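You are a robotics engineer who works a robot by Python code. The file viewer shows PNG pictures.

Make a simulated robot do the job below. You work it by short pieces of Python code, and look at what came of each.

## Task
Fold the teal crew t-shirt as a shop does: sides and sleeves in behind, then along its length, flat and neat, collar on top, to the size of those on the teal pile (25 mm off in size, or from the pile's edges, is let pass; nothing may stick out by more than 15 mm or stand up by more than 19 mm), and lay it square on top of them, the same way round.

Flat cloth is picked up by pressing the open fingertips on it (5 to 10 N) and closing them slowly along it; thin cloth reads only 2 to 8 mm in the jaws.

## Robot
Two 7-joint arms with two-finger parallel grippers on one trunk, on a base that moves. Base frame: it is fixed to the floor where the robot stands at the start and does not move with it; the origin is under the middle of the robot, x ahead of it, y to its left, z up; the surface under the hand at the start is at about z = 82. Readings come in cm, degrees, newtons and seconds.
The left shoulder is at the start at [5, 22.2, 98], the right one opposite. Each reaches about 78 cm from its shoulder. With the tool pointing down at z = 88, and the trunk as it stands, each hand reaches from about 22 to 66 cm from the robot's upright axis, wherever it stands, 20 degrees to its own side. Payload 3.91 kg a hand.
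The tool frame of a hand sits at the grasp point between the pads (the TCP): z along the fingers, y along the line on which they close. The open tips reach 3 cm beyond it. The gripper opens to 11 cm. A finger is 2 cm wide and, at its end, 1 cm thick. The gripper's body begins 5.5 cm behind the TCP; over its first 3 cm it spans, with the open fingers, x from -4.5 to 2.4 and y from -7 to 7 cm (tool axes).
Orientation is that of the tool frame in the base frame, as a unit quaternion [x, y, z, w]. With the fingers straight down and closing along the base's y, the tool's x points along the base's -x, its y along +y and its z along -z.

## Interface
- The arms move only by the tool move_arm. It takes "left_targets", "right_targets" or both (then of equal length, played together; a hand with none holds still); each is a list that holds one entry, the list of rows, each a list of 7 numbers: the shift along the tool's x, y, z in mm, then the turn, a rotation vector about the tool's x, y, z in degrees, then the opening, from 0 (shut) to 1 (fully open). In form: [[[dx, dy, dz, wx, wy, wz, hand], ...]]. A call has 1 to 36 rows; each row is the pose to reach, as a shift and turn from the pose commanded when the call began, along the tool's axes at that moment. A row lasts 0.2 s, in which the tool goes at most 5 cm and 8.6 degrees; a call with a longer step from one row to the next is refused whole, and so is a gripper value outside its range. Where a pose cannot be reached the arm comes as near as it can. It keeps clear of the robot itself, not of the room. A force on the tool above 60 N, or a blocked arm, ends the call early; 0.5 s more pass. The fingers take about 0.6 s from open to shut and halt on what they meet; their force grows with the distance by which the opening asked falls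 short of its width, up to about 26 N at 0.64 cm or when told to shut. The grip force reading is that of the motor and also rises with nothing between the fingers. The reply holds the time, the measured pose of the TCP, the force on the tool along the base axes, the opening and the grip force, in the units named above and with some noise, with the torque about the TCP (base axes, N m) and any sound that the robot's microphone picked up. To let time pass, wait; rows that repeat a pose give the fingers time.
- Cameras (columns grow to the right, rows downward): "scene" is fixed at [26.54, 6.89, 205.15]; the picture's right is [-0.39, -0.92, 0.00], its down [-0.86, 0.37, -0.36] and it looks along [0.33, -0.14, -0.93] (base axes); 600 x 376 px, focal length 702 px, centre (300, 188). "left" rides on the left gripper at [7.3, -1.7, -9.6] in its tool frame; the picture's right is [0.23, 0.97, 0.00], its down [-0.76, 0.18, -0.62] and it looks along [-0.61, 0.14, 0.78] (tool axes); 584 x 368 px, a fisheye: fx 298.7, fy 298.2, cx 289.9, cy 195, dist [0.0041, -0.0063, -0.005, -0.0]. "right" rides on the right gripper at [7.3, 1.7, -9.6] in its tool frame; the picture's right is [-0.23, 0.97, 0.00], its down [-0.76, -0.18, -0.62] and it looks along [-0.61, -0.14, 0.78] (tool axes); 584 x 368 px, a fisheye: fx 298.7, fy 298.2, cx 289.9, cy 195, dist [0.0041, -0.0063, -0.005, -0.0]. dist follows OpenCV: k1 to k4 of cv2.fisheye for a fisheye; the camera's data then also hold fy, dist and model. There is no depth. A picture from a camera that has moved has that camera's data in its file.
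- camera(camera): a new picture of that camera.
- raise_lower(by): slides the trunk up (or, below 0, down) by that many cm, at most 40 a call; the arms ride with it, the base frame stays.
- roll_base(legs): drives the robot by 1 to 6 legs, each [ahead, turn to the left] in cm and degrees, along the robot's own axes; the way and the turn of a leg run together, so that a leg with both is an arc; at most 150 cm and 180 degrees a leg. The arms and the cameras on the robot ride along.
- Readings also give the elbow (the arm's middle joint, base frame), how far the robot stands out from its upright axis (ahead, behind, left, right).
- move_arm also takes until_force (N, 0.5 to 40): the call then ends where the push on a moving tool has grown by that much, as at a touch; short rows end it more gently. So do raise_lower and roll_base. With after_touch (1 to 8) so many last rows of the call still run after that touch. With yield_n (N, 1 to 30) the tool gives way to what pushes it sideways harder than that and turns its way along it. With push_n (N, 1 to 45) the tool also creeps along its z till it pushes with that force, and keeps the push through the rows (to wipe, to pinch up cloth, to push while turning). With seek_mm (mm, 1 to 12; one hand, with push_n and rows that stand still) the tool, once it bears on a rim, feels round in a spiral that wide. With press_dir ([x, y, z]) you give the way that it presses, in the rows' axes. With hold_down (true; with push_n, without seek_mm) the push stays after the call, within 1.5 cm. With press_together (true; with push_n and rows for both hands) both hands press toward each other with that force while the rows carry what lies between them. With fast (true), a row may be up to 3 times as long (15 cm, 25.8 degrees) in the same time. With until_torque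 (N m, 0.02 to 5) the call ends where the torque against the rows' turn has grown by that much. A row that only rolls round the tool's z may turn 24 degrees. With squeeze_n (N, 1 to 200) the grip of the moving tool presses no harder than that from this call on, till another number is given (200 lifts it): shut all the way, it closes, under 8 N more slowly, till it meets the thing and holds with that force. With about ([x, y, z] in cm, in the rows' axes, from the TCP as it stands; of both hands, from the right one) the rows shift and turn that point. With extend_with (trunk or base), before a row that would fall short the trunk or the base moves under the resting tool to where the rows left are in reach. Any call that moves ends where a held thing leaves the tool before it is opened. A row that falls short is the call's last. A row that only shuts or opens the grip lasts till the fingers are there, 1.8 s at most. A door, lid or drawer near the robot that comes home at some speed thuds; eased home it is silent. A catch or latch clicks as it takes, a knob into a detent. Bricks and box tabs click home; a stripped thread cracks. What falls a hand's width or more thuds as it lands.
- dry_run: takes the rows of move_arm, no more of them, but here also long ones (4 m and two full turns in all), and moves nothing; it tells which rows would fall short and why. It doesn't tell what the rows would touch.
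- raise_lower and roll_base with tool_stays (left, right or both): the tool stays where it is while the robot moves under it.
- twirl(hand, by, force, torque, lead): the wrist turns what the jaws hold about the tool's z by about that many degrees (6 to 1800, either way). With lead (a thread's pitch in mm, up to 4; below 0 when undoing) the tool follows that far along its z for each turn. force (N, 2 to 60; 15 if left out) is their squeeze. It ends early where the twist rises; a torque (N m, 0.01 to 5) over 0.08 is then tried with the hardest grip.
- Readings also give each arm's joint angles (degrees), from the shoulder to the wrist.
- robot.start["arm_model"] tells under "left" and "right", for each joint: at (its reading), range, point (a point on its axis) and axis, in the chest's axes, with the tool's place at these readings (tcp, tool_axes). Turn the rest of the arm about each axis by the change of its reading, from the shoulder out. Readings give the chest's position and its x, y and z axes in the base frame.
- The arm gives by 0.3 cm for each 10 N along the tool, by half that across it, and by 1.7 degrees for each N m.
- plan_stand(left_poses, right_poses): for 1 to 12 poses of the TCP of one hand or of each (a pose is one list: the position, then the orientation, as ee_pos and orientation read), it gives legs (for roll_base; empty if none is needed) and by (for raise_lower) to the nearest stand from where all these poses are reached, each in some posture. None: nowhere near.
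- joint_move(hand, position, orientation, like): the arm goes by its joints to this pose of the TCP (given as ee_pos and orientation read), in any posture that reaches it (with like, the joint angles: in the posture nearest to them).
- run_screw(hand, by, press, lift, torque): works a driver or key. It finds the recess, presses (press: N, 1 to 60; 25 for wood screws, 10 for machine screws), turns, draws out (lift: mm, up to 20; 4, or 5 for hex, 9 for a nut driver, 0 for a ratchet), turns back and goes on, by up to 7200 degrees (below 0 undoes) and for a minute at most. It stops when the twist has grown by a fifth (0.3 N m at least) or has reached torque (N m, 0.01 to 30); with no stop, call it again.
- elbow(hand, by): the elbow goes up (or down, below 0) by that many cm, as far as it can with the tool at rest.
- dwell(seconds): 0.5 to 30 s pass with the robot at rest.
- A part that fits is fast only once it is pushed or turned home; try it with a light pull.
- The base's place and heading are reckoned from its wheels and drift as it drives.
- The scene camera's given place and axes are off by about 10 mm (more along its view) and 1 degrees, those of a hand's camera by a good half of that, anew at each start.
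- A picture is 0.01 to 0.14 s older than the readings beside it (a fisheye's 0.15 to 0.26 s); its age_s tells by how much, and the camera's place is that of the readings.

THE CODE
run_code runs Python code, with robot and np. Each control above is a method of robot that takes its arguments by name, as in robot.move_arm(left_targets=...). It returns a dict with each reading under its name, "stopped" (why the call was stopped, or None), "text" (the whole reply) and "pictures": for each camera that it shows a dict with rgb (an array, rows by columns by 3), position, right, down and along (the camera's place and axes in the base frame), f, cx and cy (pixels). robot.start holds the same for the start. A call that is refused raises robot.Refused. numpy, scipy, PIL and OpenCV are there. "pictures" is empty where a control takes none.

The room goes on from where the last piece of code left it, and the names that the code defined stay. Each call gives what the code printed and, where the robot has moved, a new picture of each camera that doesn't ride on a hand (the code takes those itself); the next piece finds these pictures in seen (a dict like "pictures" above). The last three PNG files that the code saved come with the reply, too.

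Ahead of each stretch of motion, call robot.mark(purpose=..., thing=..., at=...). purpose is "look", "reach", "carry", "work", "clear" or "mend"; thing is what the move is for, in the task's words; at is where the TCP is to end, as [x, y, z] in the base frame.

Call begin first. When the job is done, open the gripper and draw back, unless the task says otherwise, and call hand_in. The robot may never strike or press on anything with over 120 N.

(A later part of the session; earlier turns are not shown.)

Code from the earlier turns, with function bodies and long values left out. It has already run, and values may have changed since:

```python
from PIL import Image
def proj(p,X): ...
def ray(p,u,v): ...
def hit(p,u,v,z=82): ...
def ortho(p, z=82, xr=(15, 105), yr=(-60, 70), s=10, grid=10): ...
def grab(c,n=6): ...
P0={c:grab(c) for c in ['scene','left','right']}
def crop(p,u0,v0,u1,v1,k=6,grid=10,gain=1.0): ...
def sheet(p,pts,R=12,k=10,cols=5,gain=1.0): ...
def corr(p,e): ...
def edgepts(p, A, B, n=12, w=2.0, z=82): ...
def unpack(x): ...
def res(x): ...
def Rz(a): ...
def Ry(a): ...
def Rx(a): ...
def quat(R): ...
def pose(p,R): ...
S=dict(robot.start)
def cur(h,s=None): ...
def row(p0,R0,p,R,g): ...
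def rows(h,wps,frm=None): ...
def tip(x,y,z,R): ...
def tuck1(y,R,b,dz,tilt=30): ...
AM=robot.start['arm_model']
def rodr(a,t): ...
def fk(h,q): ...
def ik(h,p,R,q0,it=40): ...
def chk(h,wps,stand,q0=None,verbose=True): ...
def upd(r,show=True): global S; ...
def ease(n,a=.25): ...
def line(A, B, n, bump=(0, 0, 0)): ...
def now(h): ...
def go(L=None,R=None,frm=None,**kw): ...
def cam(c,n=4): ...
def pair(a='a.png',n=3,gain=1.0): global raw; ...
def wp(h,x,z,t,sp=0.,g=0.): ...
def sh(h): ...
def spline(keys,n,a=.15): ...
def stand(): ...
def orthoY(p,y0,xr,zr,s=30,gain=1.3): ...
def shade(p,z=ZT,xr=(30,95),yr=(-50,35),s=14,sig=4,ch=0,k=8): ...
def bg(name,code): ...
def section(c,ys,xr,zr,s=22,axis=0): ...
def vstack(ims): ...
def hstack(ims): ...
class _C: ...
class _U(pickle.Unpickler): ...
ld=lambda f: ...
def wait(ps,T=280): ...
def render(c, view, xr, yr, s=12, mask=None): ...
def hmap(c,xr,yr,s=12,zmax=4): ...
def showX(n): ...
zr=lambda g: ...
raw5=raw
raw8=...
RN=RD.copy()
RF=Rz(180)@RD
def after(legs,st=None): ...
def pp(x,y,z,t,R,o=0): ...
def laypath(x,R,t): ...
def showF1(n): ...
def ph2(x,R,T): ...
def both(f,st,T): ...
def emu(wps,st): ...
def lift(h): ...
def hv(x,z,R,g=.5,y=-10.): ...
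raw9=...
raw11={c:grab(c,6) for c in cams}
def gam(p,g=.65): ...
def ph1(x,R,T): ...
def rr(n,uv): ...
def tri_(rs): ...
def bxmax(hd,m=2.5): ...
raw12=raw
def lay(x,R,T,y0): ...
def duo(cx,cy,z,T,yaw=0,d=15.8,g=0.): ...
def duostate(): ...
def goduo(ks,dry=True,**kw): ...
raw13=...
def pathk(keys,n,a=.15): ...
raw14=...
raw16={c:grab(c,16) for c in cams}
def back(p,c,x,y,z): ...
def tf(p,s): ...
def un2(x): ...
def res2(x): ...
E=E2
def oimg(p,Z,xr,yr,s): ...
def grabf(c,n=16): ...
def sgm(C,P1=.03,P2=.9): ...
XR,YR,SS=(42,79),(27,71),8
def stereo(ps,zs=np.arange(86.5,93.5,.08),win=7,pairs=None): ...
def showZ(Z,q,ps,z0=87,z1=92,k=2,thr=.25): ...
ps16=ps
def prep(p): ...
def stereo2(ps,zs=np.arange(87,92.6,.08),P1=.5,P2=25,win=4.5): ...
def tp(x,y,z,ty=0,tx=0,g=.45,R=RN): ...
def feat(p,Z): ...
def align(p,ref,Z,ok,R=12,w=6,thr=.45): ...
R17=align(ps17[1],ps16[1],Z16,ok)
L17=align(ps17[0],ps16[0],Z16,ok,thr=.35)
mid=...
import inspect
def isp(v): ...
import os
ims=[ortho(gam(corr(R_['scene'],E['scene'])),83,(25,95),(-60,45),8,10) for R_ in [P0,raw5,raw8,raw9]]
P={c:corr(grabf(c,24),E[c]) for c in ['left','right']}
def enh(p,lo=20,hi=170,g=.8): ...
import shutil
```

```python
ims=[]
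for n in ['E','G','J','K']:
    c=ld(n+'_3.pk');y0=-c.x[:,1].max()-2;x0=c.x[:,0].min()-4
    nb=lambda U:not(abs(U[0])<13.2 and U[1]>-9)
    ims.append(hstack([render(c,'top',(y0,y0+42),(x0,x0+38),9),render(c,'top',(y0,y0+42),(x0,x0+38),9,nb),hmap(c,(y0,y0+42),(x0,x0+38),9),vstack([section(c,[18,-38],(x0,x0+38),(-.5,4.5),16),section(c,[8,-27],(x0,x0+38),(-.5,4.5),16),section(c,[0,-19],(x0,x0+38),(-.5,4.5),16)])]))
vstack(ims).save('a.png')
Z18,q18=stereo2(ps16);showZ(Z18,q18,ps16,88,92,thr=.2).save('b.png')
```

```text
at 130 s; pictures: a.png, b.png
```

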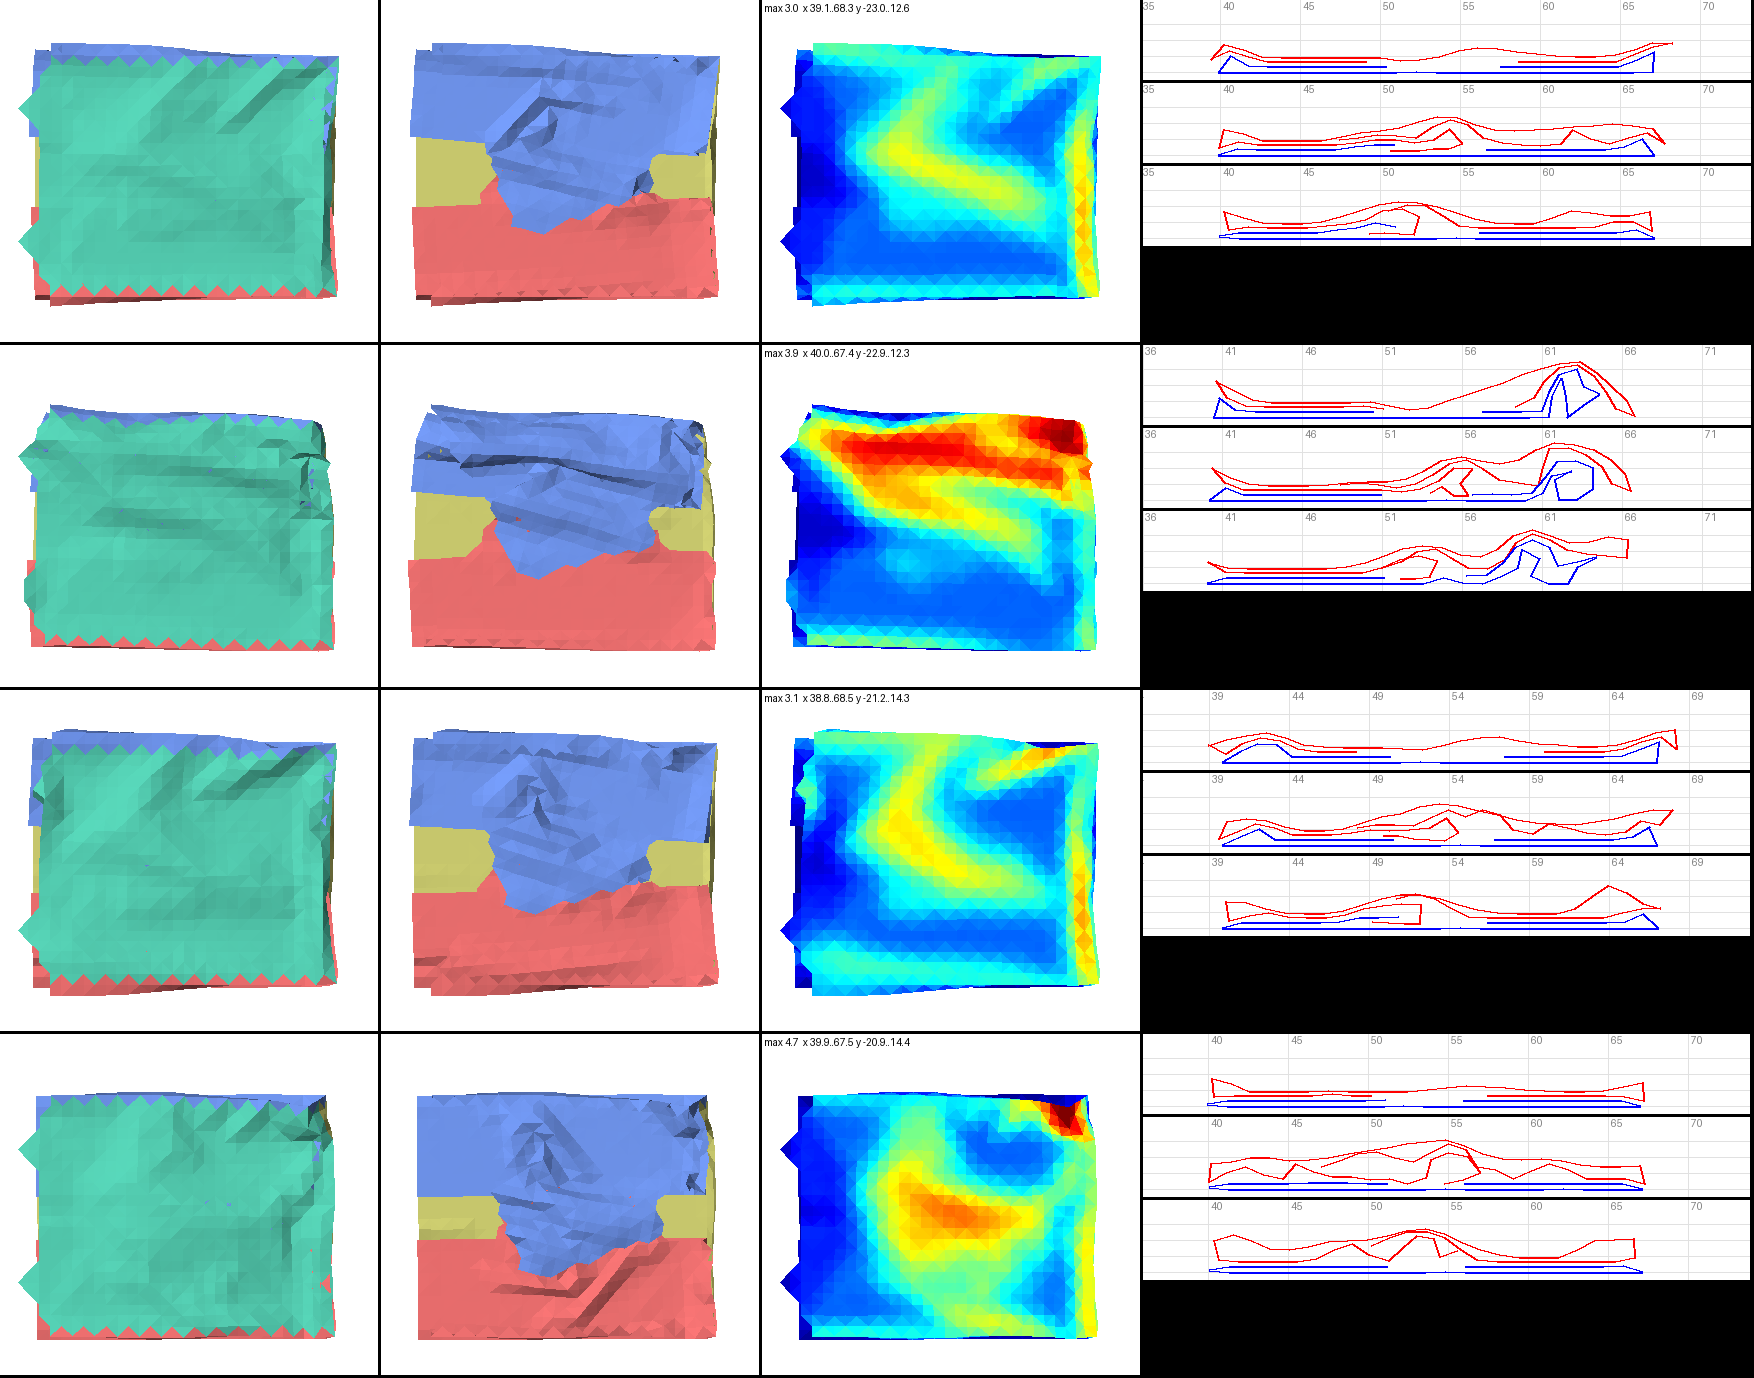

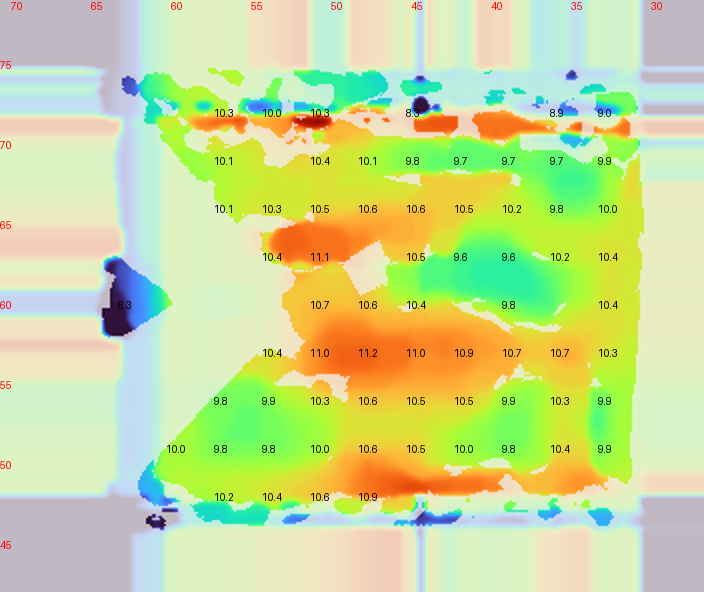

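```python
open('loc.py','w').write('''
from mycloth import *
class Fl:
    def __init__(s,x0,x1): s.x0,s.x1=x0,x1
    def __call__(s,x): 
        d=np.maximum(np.maximum(s.x0-x[:,0],x[:,0]-s.x1),0);return -np.minimum(d*d*2,6)
def layer(c):
    U=c.U;up=U[:,1]>-9.3;pan=np.abs(U[:,0])<13.5
    return np.where(up&pan,0,np.where(up,1,2))
def under(c,x,y,lay,rx=.75,ry=1.25): return np.where((np.abs(c.x[:,0]-x)<rx)&(np.abs(c.x[:,1]-y)<ry)&(layer(c)<=lay))[0]
def seq(c,I,keys,T):
    x0=c.x[I].copy();prev=np.zeros_like(x0)
    for k,t in zip(keys,T):
        k=np.array(k)+0*x0;c.run(t,I,lambda s:x0+prev+(k-prev)*(.5-.5*np.cos(np.pi*s)));prev=k
''')
p1=bg('j1','''
from loc import *
c=load('E_3.pk');c.x[:,0]+=7.2;c.x[:,1]+=54;c.floor=Fl(46.7,73.9);c.run(.3)
I=np.where((c.U[:,1]>14)&(np.abs(c.U[:,0]+14)<1.4))[0]
seq(c,I,[(-1.5,0,.3),(-1.5,0,0)],[.6,.2]);c.run(.6);save(c,'P_0.pk')
''');wait([p1])
import importlib,loc
def view(c):
    top=topmap(c)
    im=hmap(c,(-70,-28),(41,79),9)
    return hstack([render(c,'top',(-70,-28),(41,79),9),im,vstack([section(c,[20,-40],(41,79),(-1.5,4.5),16),section(c,[14,-33],(41,79),(-1.5,4.5),16),section(c,[8,-27],(41,79),(-1.5,4.5),16)])])
def topmap(c):
    X=c.x;H=np.full((60,60),np.nan)
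    for p_ in np.r_[X,X[c.T].mean(1)]:
        i,j=int(p_[0]-30),int(p_[1]-20)
        if 0<=i<60 and 0<=j<60 and not H[i,j]>p_[2]: H[i,j]=p_[2]
    return H
def stat(c): 
    H=topmap(c);return 'x %.1f..%.1f w %.1f max %.2f med %.2f'%(c.x[:,0].min(),c.x[:,0].max(),np.ptp(c.x[:,0]),np.nanmax(H),np.nanmedian(H))
import pickle
c=pickle.load(open('P_0.pk','rb'));print(stat(c));view(c).save('a.png')
```

```text
done 10.03761339187622
 done 40.79699110984802

x 45.3..74.9 w 29.6 max 2.97 med 1.30
at 130 s; pictures: a.png
```

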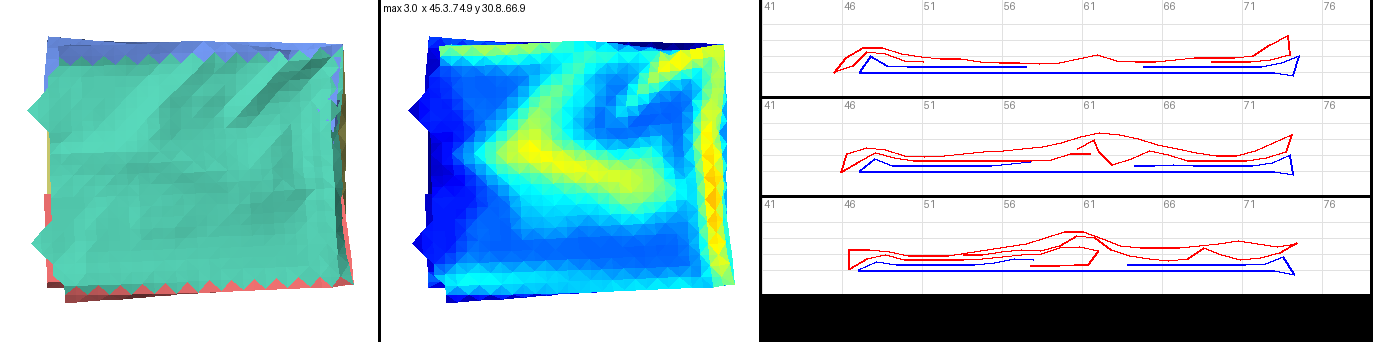

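```python
def job(cases): 
    return 'from loc import *\n'+''.join(f"c=load('P_0.pk')\n{code}\nc.run(.7);save(c,'P_{n}.pk')\n" for n,code in cases)
drag=lambda x,y,l,dx,dy=0:f"I=under(c,{x},{y},{l});seq(c,I,[({dx},{dy},0),({dx},{dy},0)],[.8,.1])"
cs=[('a',drag(51.5,59.5,0,2.5)),('b',drag(51.5,59.5,1,2)),('c',drag(51.5,59.5,2,2)),('f',drag(52.3,65,0,2.5)),
    ('d',"I=under(c,46,60,1,1.,1.25);seq(c,I,[(1,0,3),(3,0,3),(3,0,1.2)],[.4,.4,.4])"),
    ('e',"I=under(c,46,60,1,1.,1.25);seq(c,I,[(3,0,7),(6,0,6),(2.5,0,1.2)],[.5,.4,.6])")]
wait([bg('j1',job(cs[:3])),bg('j2',job(cs[3:]))])
L_=lambda n:pickle.load(open(f'P_{n}.pk','rb'))
for n,_ in cs: print(n,stat(L_(n)))
vstack([view(L_(n)) for n,_ in cs[:3]]).save('a.png');vstack([view(L_(n)) for n,_ in cs[3:]]).save('b.png')
```

```text
done 28.404895544052124
 done 32.66052293777466

a x 45.5..74.9 w 29.4 max 3.03 med 1.26
b x 46.2..74.9 w 28.8 max 2.99 med 1.25
c x 46.6..75.4 w 28.8 max 2.95 med 1.24
f x 45.4..74.9 w 29.5 max 3.00 med 1.27
d x 45.4..74.9 w 29.5 max 2.95 med 1.30
e x 45.5..74.9 w 29.4 max 3.03 med 1.32
at 130 s; pictures: a.png, b.png
```

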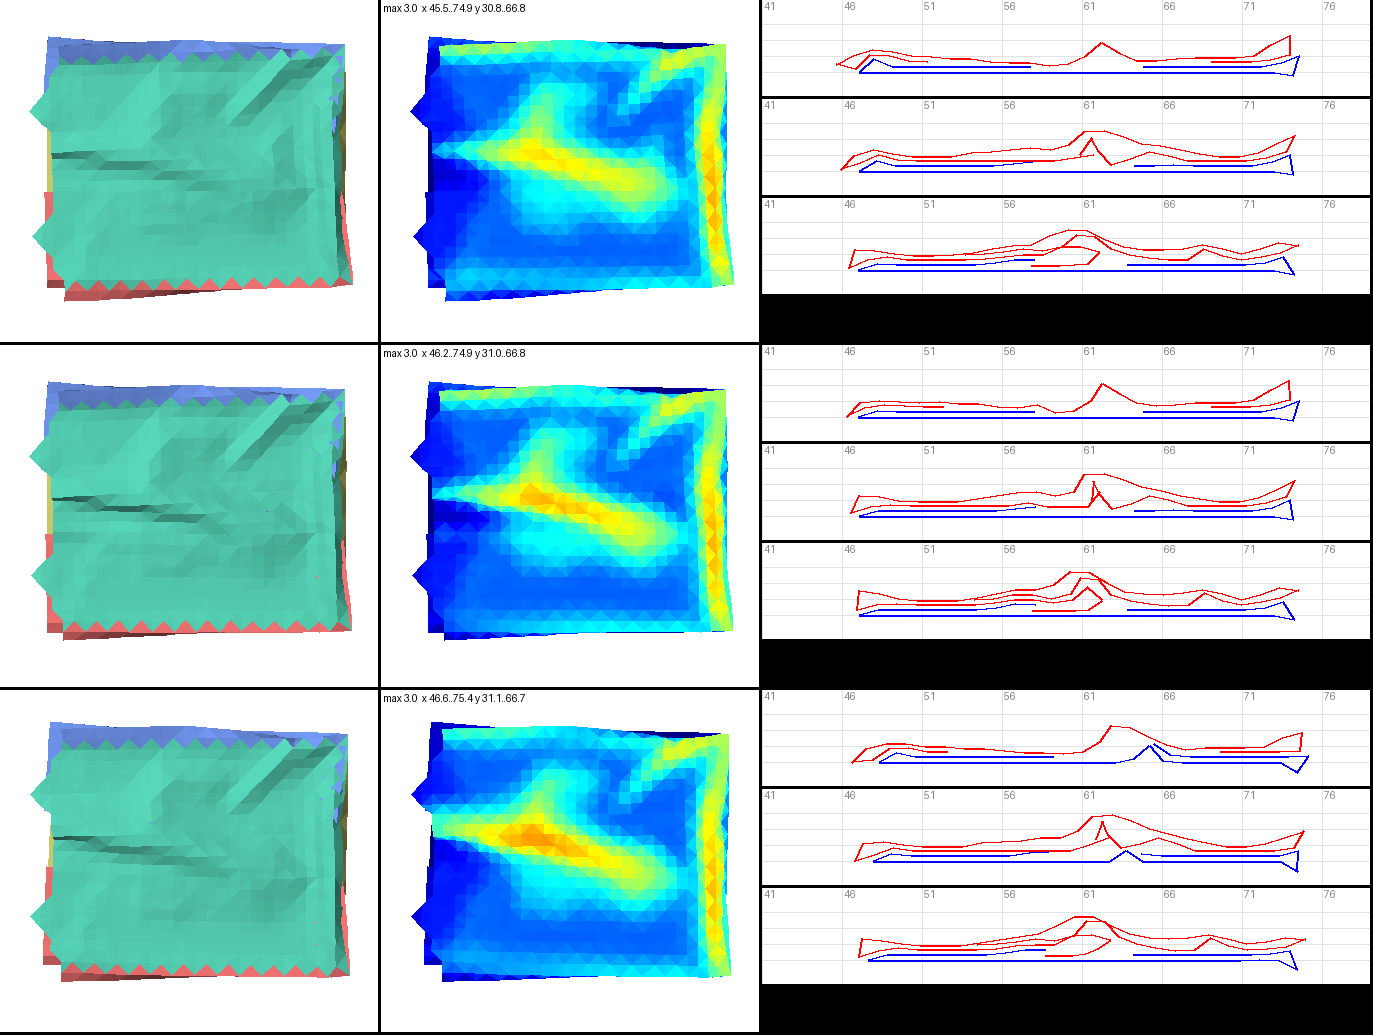

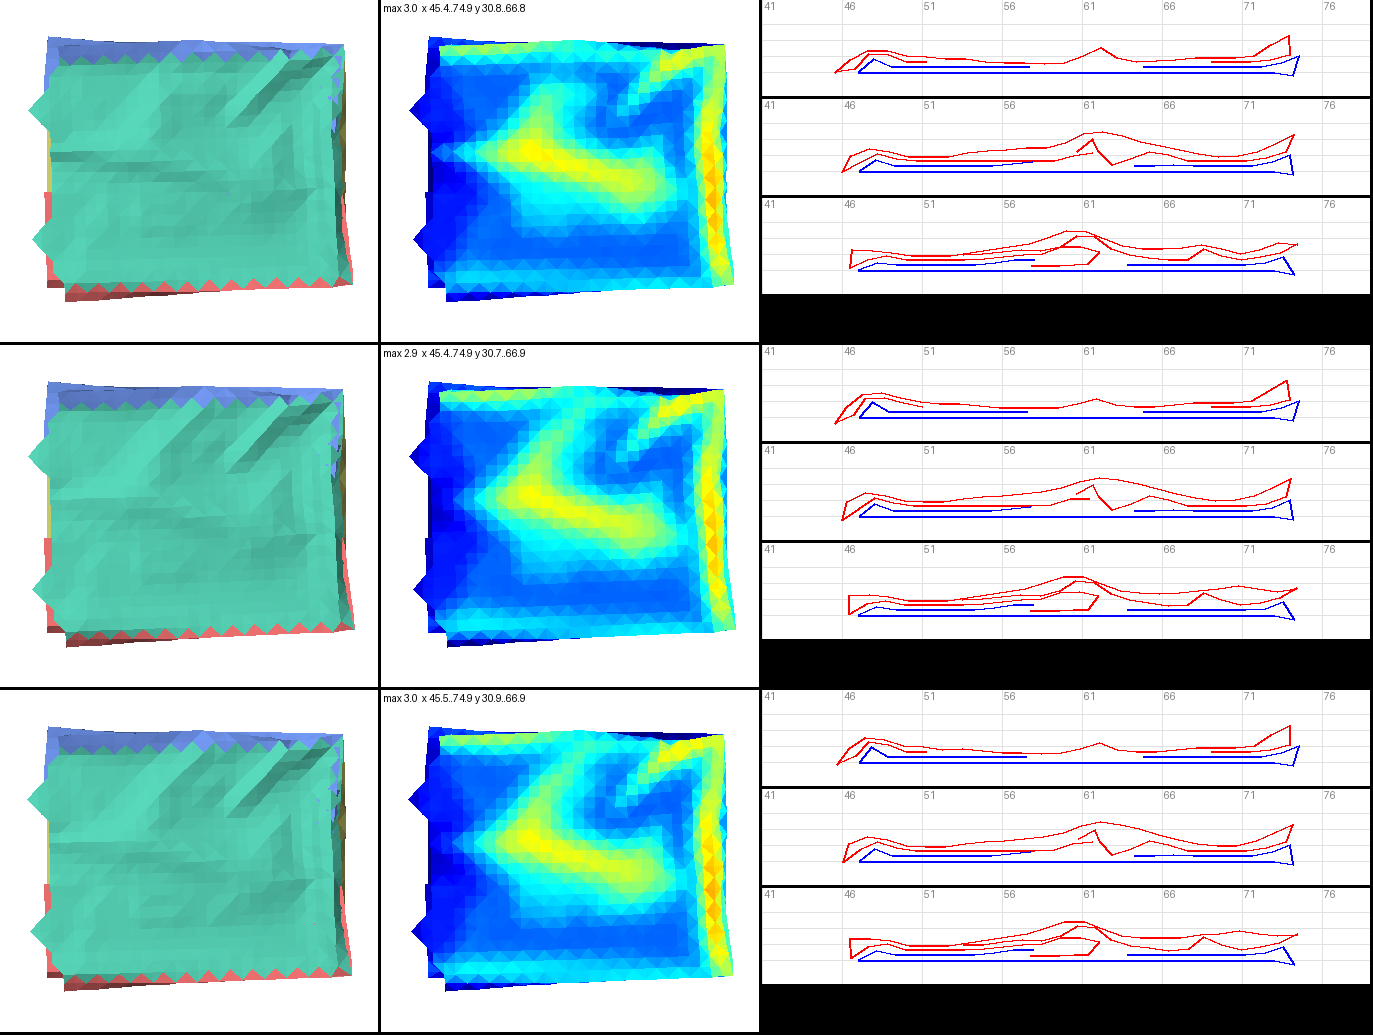

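```python
st=stand()
print('left');
for ty in [0,8]:
    chk('left',[tp(51,58.3,92,ty,0,.2),tp(51,58.3,88.6,ty,0,.2),tp(53.5,58.3,88.6,ty,0,.2)],st)
print('right')
for tx,ty in [(25,-15),(30,-15),(35,-10),(35,-15),(35,-22),(42,-15)]:
    print(tx,ty);chk('right',[tp(72,51.5,93,ty,tx,0,RF),tp(72,51.5,88.6,ty,tx,0,RF),tp(72,55,88.6,ty,tx,0,RF)],st)
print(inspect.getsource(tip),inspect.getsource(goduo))
print(AM['right']['range'])
```

```text
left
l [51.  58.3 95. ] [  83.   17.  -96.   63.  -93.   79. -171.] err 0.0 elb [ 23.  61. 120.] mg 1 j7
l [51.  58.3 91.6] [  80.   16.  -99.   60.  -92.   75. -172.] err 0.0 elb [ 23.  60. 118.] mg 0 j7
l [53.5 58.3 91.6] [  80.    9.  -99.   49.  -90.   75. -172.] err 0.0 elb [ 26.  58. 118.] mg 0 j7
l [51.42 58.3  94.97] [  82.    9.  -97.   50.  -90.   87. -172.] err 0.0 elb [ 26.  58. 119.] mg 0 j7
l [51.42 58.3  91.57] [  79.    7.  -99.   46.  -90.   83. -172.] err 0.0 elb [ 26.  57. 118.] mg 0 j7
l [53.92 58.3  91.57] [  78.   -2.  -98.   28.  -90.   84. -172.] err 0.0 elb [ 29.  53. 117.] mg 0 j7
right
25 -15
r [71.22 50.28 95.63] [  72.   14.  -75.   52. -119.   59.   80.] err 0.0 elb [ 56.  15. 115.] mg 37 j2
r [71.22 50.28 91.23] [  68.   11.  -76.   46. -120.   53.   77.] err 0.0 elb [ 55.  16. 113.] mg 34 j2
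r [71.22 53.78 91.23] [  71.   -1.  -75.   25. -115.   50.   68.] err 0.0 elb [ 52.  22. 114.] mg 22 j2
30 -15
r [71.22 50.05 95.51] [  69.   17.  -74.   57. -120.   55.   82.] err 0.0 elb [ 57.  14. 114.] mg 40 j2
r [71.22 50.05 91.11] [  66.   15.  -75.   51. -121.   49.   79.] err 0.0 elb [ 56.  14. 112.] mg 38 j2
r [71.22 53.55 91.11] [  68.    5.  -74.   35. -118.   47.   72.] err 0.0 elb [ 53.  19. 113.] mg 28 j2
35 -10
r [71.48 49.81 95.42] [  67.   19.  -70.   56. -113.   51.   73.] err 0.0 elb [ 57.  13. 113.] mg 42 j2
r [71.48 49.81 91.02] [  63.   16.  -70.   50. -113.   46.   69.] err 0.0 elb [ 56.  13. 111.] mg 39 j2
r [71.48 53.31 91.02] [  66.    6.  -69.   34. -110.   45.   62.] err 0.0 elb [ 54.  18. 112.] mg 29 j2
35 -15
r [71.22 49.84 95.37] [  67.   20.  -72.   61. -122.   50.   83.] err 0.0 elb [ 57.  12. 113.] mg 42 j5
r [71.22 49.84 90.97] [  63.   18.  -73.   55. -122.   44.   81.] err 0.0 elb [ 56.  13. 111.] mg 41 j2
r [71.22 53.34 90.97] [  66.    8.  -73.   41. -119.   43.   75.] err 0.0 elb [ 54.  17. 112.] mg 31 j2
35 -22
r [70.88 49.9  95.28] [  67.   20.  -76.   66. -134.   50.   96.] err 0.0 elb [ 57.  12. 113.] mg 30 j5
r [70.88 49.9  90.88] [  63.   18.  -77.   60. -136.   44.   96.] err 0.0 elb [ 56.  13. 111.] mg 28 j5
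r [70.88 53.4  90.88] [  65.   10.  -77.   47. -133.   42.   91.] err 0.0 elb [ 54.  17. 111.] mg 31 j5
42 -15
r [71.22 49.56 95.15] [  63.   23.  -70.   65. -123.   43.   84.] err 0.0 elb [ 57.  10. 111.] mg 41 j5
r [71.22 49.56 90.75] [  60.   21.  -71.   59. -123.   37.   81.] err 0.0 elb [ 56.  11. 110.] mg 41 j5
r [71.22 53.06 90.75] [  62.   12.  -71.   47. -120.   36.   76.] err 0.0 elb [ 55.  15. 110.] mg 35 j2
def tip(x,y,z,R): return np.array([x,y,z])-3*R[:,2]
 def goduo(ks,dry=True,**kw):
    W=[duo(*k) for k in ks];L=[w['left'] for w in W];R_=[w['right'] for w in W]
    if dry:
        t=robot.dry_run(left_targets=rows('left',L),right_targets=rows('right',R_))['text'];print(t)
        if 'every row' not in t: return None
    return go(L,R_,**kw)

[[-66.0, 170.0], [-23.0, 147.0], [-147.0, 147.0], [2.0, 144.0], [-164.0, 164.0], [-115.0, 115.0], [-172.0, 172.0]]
at 130 s; pictures: none, as the robot has not moved
```

```python
def ty_(x,y,z,yaw=0,ty=0,g=.2,R=RN,tx=0): M=Rz(yaw)@Rx(tx)@Ry(ty)@R;return (tip(x,y,z,M),M,g)
for yaw in [20,30]:
    print('L',yaw);chk('left',[ty_(51,58.3,92,yaw),ty_(51,58.3,88.6,yaw),ty_(53.5,58.3,88.6,yaw)],st)
for yaw,ty in [(0,-35),(15,-30),(25,-30),(35,-28)]:
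    print('R',yaw,ty);chk('right',[ty_(72,51.5,93,yaw,ty,.2,RF),ty_(72,51.5,88.6,yaw,ty,.2,RF),ty_(72,42,88.6,yaw,ty,.2,RF)],st)
R17b=align(P['right'],ps16[1],Z18,q18>.2) if False else P['right']
ZR,qR=stereo2([ps16[0],ps16[1],R17]);showZ(ZR,qR,None,88,92,k=3,thr=.2).save('a.png')
print(XR,YR,SS)
```

```text
L 20
l [51.  58.3 95. ] [  82.   17.  -95.   63.  -94.   80. -151.] err 0.0 elb [ 23.  61. 119.] mg 21 j7
l [51.  58.3 91.6] [  79.   16.  -97.   60.  -95.   76. -152.] err 0.0 elb [ 23.  60. 118.] mg 20 j7
l [53.5 58.3 91.6] [  79.    9.  -97.   49.  -93.   76. -157.] err 0.0 elb [ 25.  58. 117.] mg 15 j7
L 30
l [51.  58.3 95. ] [  82.   17.  -95.   63.  -94.   80. -141.] err 0.0 elb [ 23.  61. 119.] mg 31 j7
l [51.  58.3 91.6] [  78.   16.  -96.   60.  -95.   77. -142.] err 0.0 elb [ 23.  60. 117.] mg 30 j7
l [53.5 58.3 91.6] [  78.    9.  -95.   49.  -94.   77. -147.] err 0.0 elb [ 25.  58. 117.] mg 25 j7
R 0 -35
r [70.28 51.5  95.46] [  77.   -8.  -91.   27. -133.   72.   83.] err 0.0 elb [ 50.  25. 117.] mg 15 j2
r [70.28 51.5  91.06] [  72.  -18.  -91.    8. -133.   62.   78.] err 0.1 elb [ 45.  27. 115.] mg 5 j2
r [70.28 42.   91.06] [  72.   16.  -93.   66. -139.   77.   98.] err 0.0 elb [ 57.  14. 114.] mg 25 j5
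R 15 -30
r [70.55 51.11 95.6 ] [  77.    1.  -88.   41. -128.   69.   70.] err 0.0 elb [ 53.  21. 117.] mg 24 j2
r [70.55 51.11 91.2 ] [  73.   -3.  -89.   32. -130.   63.   69.] err 0.0 elb [ 52.  22. 115.] mg 20 j2
r [70.55 41.61 91.2 ] [  72.   23.  -91.   71. -134.   70.   81.] err 0.0 elb [ 58.  11. 115.] mg 30 j5
R 25 -30
r [70.64 50.87 95.6 ] [  76.    6.  -87.   48. -128.   66.   62.] err 0.0 elb [ 55.  19. 116.] mg 29 j2
r [70.64 50.87 91.2 ] [  72.    3.  -88.   41. -129.   60.   61.] err 0.0 elb [ 53.  20. 114.] mg 26 j2
r [70.64 41.37 91.2 ] [  71.   26.  -90.   74. -134.   65.   71.] err 0.0 elb [ 59.  10. 114.] mg 30 j5
R 35 -28
r [70.85 50.69 95.65] [  76.    9.  -84.   49. -124.   63.   49.] err 0.0 elb [ 55.  18. 116.] mg 32 j2
r [70.85 50.69 91.25] [  72.    6.  -85.   42. -125.   58.   48.] err 0.0 elb [ 54.  19. 114.] mg 29 j2
r [70.85 41.19 91.25] [  70.   28.  -87.   74. -129.   62.   58.] err 0.0 elb [ 59.   8. 114.] mg 35 j5
(42, 79) (27, 71) 8
at 130 s; pictures: a.png
```

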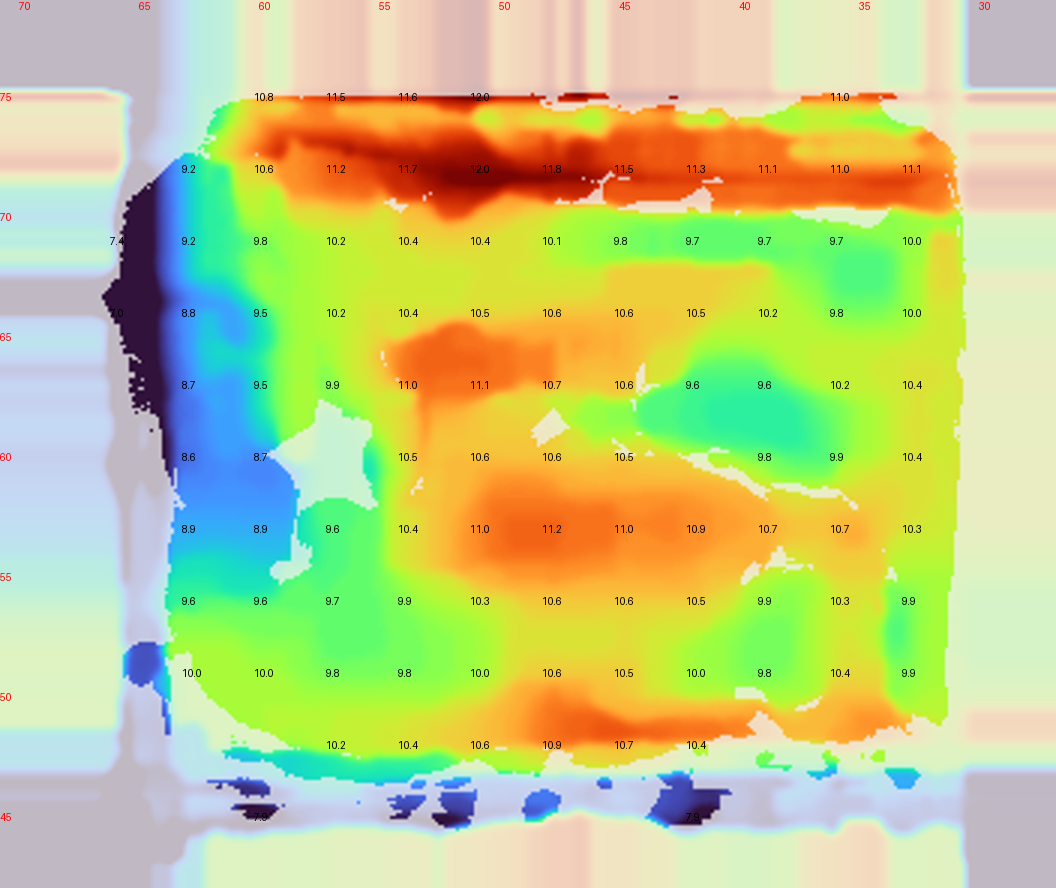

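```python
LW=lambda x,y,z,g=.2:ty_(x,y,z,22,0,g)
RW=lambda x,y,z,g=.15:ty_(x,y,z,18,-30,g,RF)
Lw=line(now('left'),LW(51,58.3,91.2),10,bump=(0,0,1.0));Rw=line(now('right'),RW(72.7,51.7,93.3),10,bump=(0,0,.5))
Rd=[RW(72.7,51.7,z) for z in np.arange(92.8,88.2,-.45)]
t=robot.dry_run(left_targets=rows('left',Lw+[Lw[-1]]*len(Rd)),right_targets=rows('right',Rw+Rd))['text'];print(t)
if 'every row' in t:
    robot.mark(purpose='reach',thing='teal crew t-shirt (far side fold and near shoulder)',at=list(Rw[-1][0].round(1)))
    r=go(Lw,Rw);print(S['right_wrist_force'],S['left_wrist_force'],r['stopped'])
    V19={c:corr(grabf(c,12),E[c]) for c in ['left','right']}
    hstack([Image.fromarray(gam(V19[c])['rgb']).resize((876,552),Image.BICUBIC) for c in V19]).save('a.png')
    robot.mark(purpose='work',thing='teal crew t-shirt (press the far side fold flat)',at=list(Rd[-1][0].round(1)))
    r=go(None,Rd,until_force=5.5);print(r['text'])
    p_,R_=cur('right');print('tip',p_+3*R_[:,2])
    V20={c:corr(grabf(c,12),E[c]) for c in ['left','right']}
    hstack([Image.fromarray(gam(V20[c])['rgb']).resize((876,552),Image.BICUBIC) for c in V20]).save('b.png')
```

```text
every row is in reach
t 132.4 stopped None base [13.72, 17.53, 37.3] chest [13.55, 17.33, 123.51]
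  left [51.04, 58.19, 94.14] z-axis [-0.  0. -1.] F [-2.2, 0.5, 1.1] w 2.2 gf 0.0 q [80.7, 16.9, -94.8, 62.5, -94.6, 79.4, -148.9]
  right [71.3, 51.25, 95.88] z-axis [ 0.47  0.15 -0.87] F [0.1, 0.1, -0.3] w 1.61 gf 0.1 q [77.2, 1.3, -87.5, 39.4, -127.1, 66.8, 65.5]
   ["left joints allow a turn about the tool's z of: [20.0, -320.0]", "right joints allow a turn about the tool's z of: [110.0, -240.0]", 'stops so far: 1']
[0.1, 0.1, -0.3] [-2.2, 0.5, 1.1] None
t 135.2 stopped stopped in row 11 (right hand): the force on the tool changed by as much as was asked; the commanded pose now lies on the row's line, as far along as the tool got base [13.71, 17.53, 37.3] chest [13.51, 17.3, 123.5]
  left [50.99, 58.19, 94.18] z-axis [-0.  0. -1.] F [-1.8, 0.4, 0.1] w 2.2 gf 0.0 q [80.7, 16.9, -94.7, 62.5, -94.5, 79.4, -149.0]
  right [71.27, 51.28, 91.94] z-axis [ 0.47  0.16 -0.87] F [1.8, -0.3, 3.8] w 1.58 gf 0.0 q [73.5, -2.1, -88.5, 31.8, -128.0, 61.3, 64.2]
   ["right joints allow a turn about the tool's z of: [110.0, -240.0]", 'stops so far: 1', "stopped in row 11 (right hand): the force on the tool changed by as much as was asked; the commanded pose now lies on the row's line, as far along as the tool got"]
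t: 135.2
left_ee_pos: [50.99, 58.19, 94.18]
left_orientation: [-0.189, 0.982, 0.001, -0.001]
left_wrist_force: [-1.8, 0.4, 0.1]
left_torque: [0.03, -0.12, -0.11]
left_grip_width: 2.2
left_grasp_force: 0.0
left_joint angles: [80.7, 16.9, -94.7, 62.5, -94.5, 79.4, -149.0]
left_elbow: [22.8, 60.79, 118.6]
right_ee_pos: [71.27, 51.28, 91.94]
right_orientation: [0.954, 0.15, 0.255, -0.042]
right_wrist_force: [1.8, -0.3, 3.8]
right_torque: [0.02, 0.13, -0.02]
right_grip_width: 1.58
right_grasp_force: 0.0
right_joint angles: [73.5, -2.1, -88.5, 31.8, -128.0, 61.3, 64.2]
right_elbow: [51.8, 22.3, 115.1]
right joints allow a turn about the tool's z of: [110.0, -240.0]
trunk travel left (down, up): [-47.7, 0.5]
robot x, y, heading: [13.71, 17.53, 37.3]
stands out: [69.0, 29.0, 36.0, 29.0]
chest position: [13.51, 17.3, 123.5]
chest axes: [[0.7968, 0.6043, 0.0006], [-0.6043, 0.7968, -0.0001], [-0.0005, -0.0003, 1.0]]
stops so far: 1
stopped in row 11 (right hand): the force on the tool changed by as much as was asked; the commanded pose now lies on the row's line, as far along as the tool got
tip [72.69 51.75 89.34]
at 135 s; pictures: scene, a.png, b.png
```

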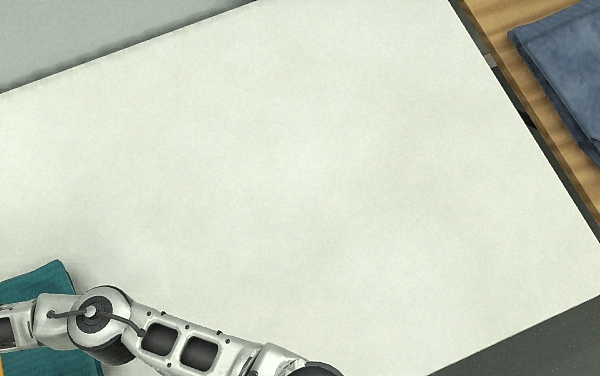

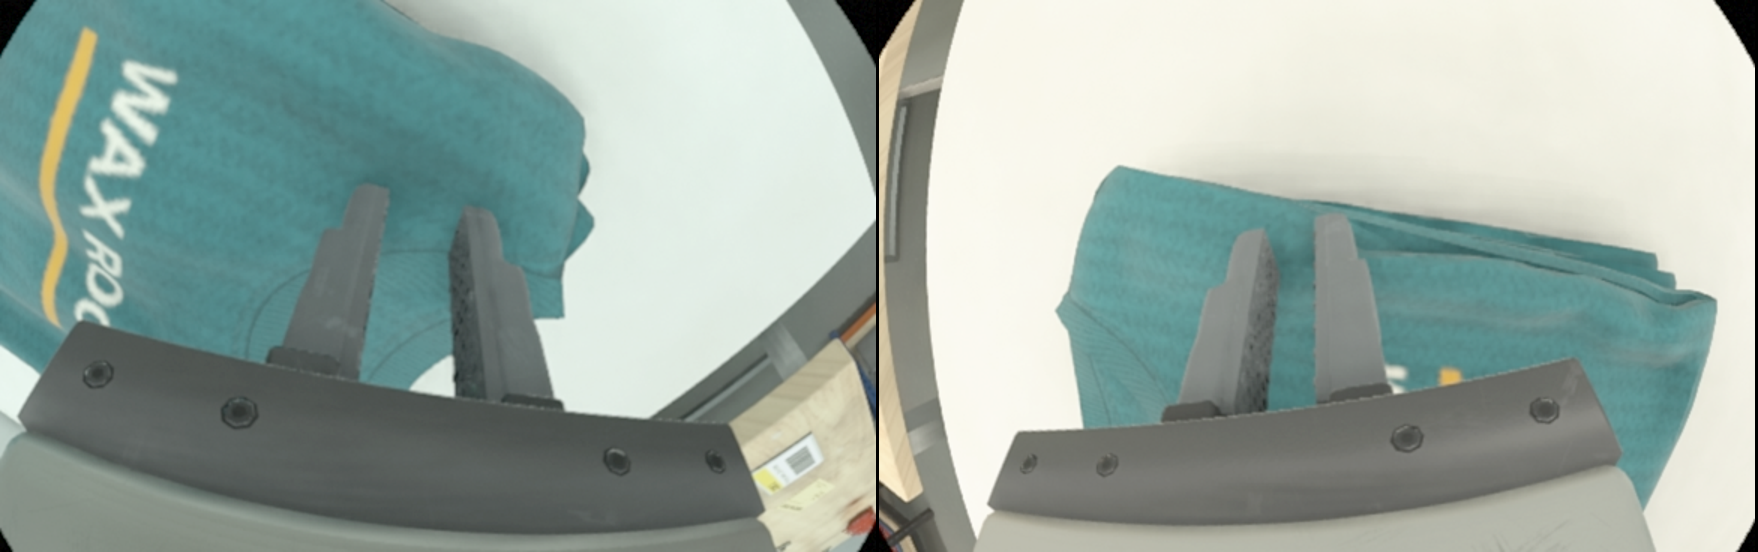

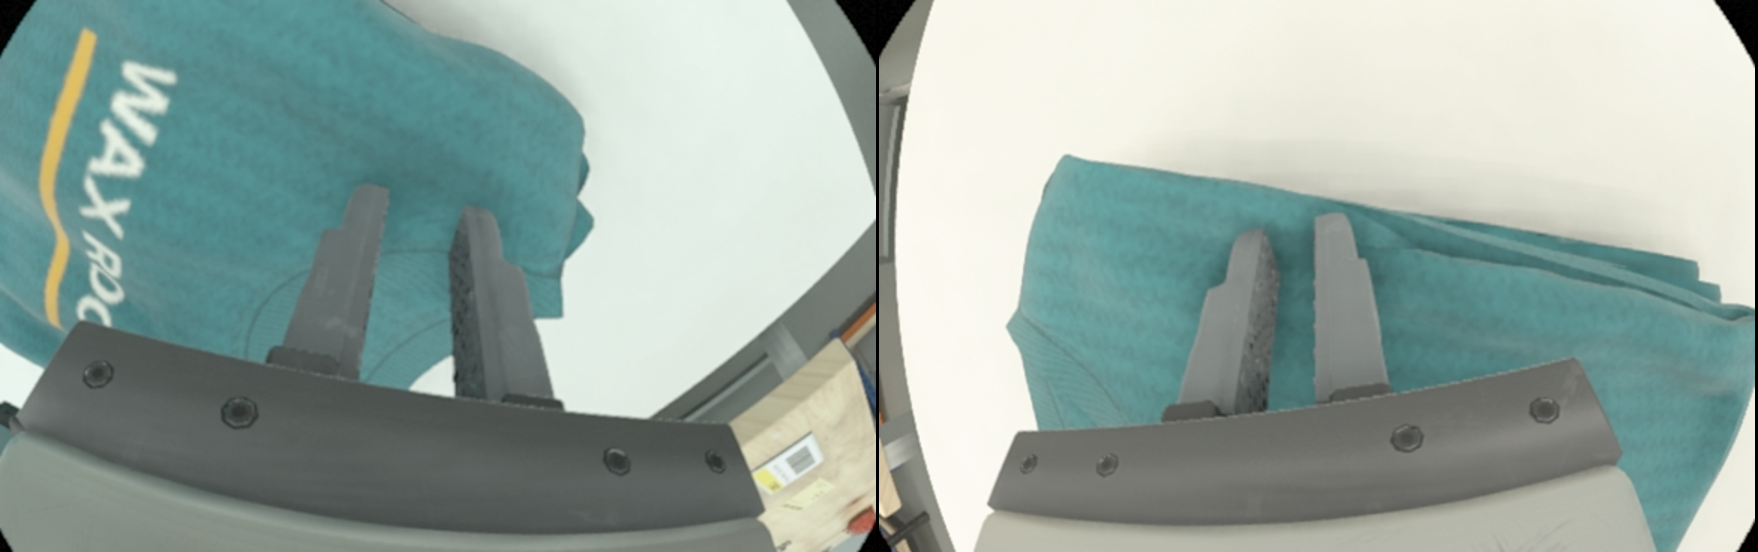

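```python
def ov(p,z,xr,yr,s=24):
    im=ortho(gam(p),z,xr,yr,s,2);return im
hstack([ov(V20['left'],88.7,(42,62),(46,72)),ov(V19['right'],90,(62,80),(40,68)),ov(V20['right'],89.3,(62,80),(40,68))]).save('a.png')
print(V20['left']['position'],V20['right']['position'])
for h in ['left']:
    p_,R_=cur(h);w=S[h+'_grip_width']/2+.5;print([(p_+3*R_[:,2]+s*w*R_[:,1]).round(1) for s in (-1,1)])
```

```text
[ 44.9   54.42 103.56] [ 73.66  49.46 104.46]
[array([51.6, 56.7, 91.2]), array([50.4, 59.7, 91.2])]
at 135 s; pictures: a.png
```

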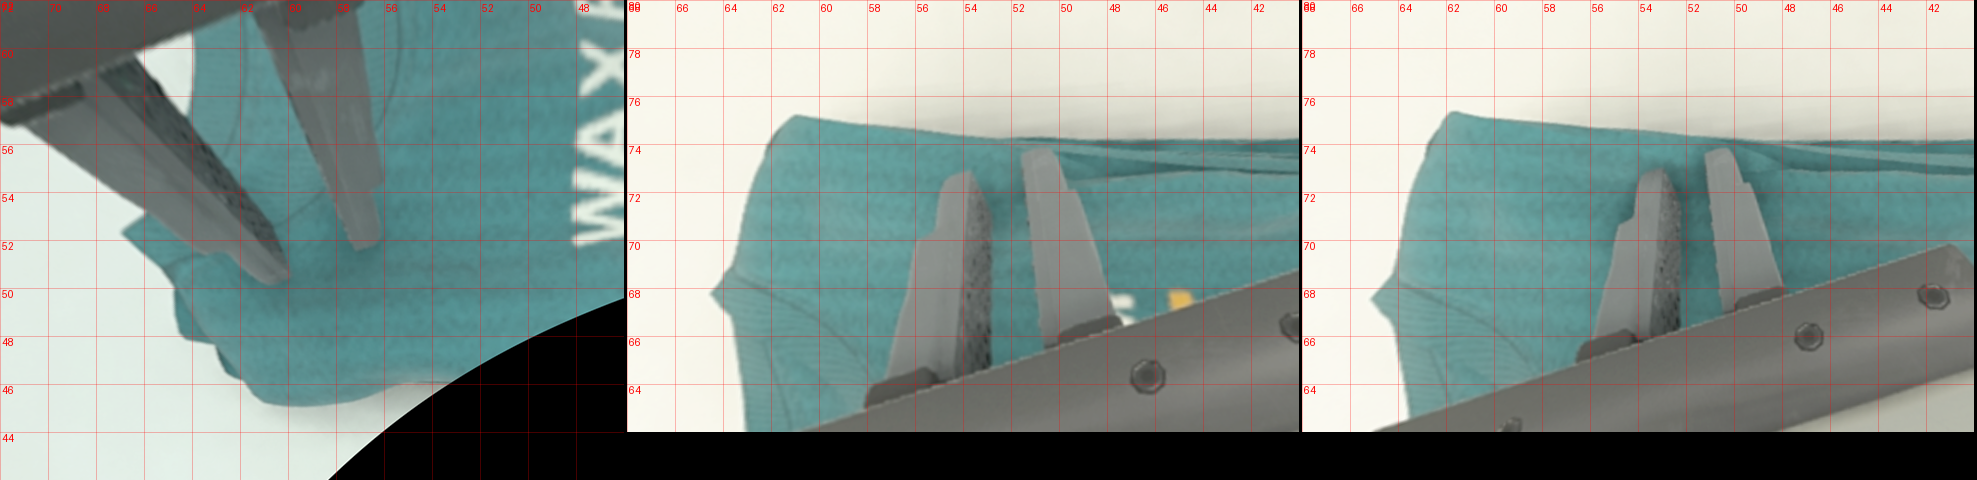

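```python
robot.mark(purpose='work',thing='teal crew t-shirt (draw the near shoulder in line with the pile)',at=[52.8,58.2,91.9])
p0,R0=cur('left')
r=go([(p0+[0,0,-d],R0,.2) for d in np.arange(.45,3.2,.45)],None,until_force=5.5)
p1,R1=cur('left');print('tip',p1+3*R1[:,2],S['left_wrist_force'])
if r['stopped'] and p1[2]<92.8:
    r=go([(p1+[1.8*s,0,0],R1,.2) for s in ease(6)],None,push_n=5)
    print(cur('left')[0],S['left_wrist_force'],S['right_wrist_force'])
V21={c:corr(grabf(c,12),E[c]) for c in ['left','right']}
hstack([Image.fromarray(gam(V21[c])['rgb']).resize((876,552),Image.BICUBIC) for c in V21]).save('a.png')
hstack([ov(V21['left'],88.7,(42,62),(46,72)),ov(V21['right'],89.3,(60,80),(40,68))]).save('b.png')
```

```text
t 137.2 stopped stopped in row 7 (left hand): the force on the tool changed by as much as was asked; the commanded pose now lies on the row's line, as far along as the tool got base [13.72, 17.53, 37.3] chest [13.5, 17.29, 123.5]
  left [51.03, 58.18, 91.83] z-axis [ 0.  0. -1.] F [-0.8, -0.4, 2.7] w 2.2 gf 0.0 q [78.4, 15.9, -95.5, 60.2, -95.5, 77.1, -149.9]
  right [71.23, 51.25, 91.95] z-axis [ 0.47  0.16 -0.87] F [1.9, -0.2, 3.6] w 1.58 gf 0.0 q [73.5, -2.0, -88.5, 32.0, -128.0, 61.4, 64.4]
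   ["left joints allow a turn about the tool's z of: [20.0, -320.0]", 'stops so far: 1', "stopped in row 7 (left hand): the force on the tool changed by as much as was asked; the commanded pose now lies on the row's line, as far along as the tool got"]
tip [51.03 58.18 88.83] [-0.8, -0.4, 2.7]
t 138.8 stopped None base [13.71, 17.53, 37.3] chest [13.47, 17.28, 123.51]
  left [52.7, 58.21, 91.74] z-axis [-0.01 -0.   -1.  ] F [-5.7, -0.9, 5.4] w 2.17 gf 0.0 q [78.2, 11.4, -95.0, 52.4, -94.7, 77.5, -153.4]
  right [71.23, 51.24, 91.97] z-axis [ 0.47  0.16 -0.87] F [2.1, 0.1, 3.4] w 1.58 gf 0.1 q [73.5, -2.0, -88.5, 32.0, -128.0, 61.3, 64.3]
   ["left joints allow a turn about the tool's z of: [10.0, -330.0]", 'stops so far: 1']
[52.7  58.21 91.74] [-5.7, -0.9, 5.4] [2.1, 0.1, 3.4]
at 139 s; pictures: scene, a.png, b.png
```

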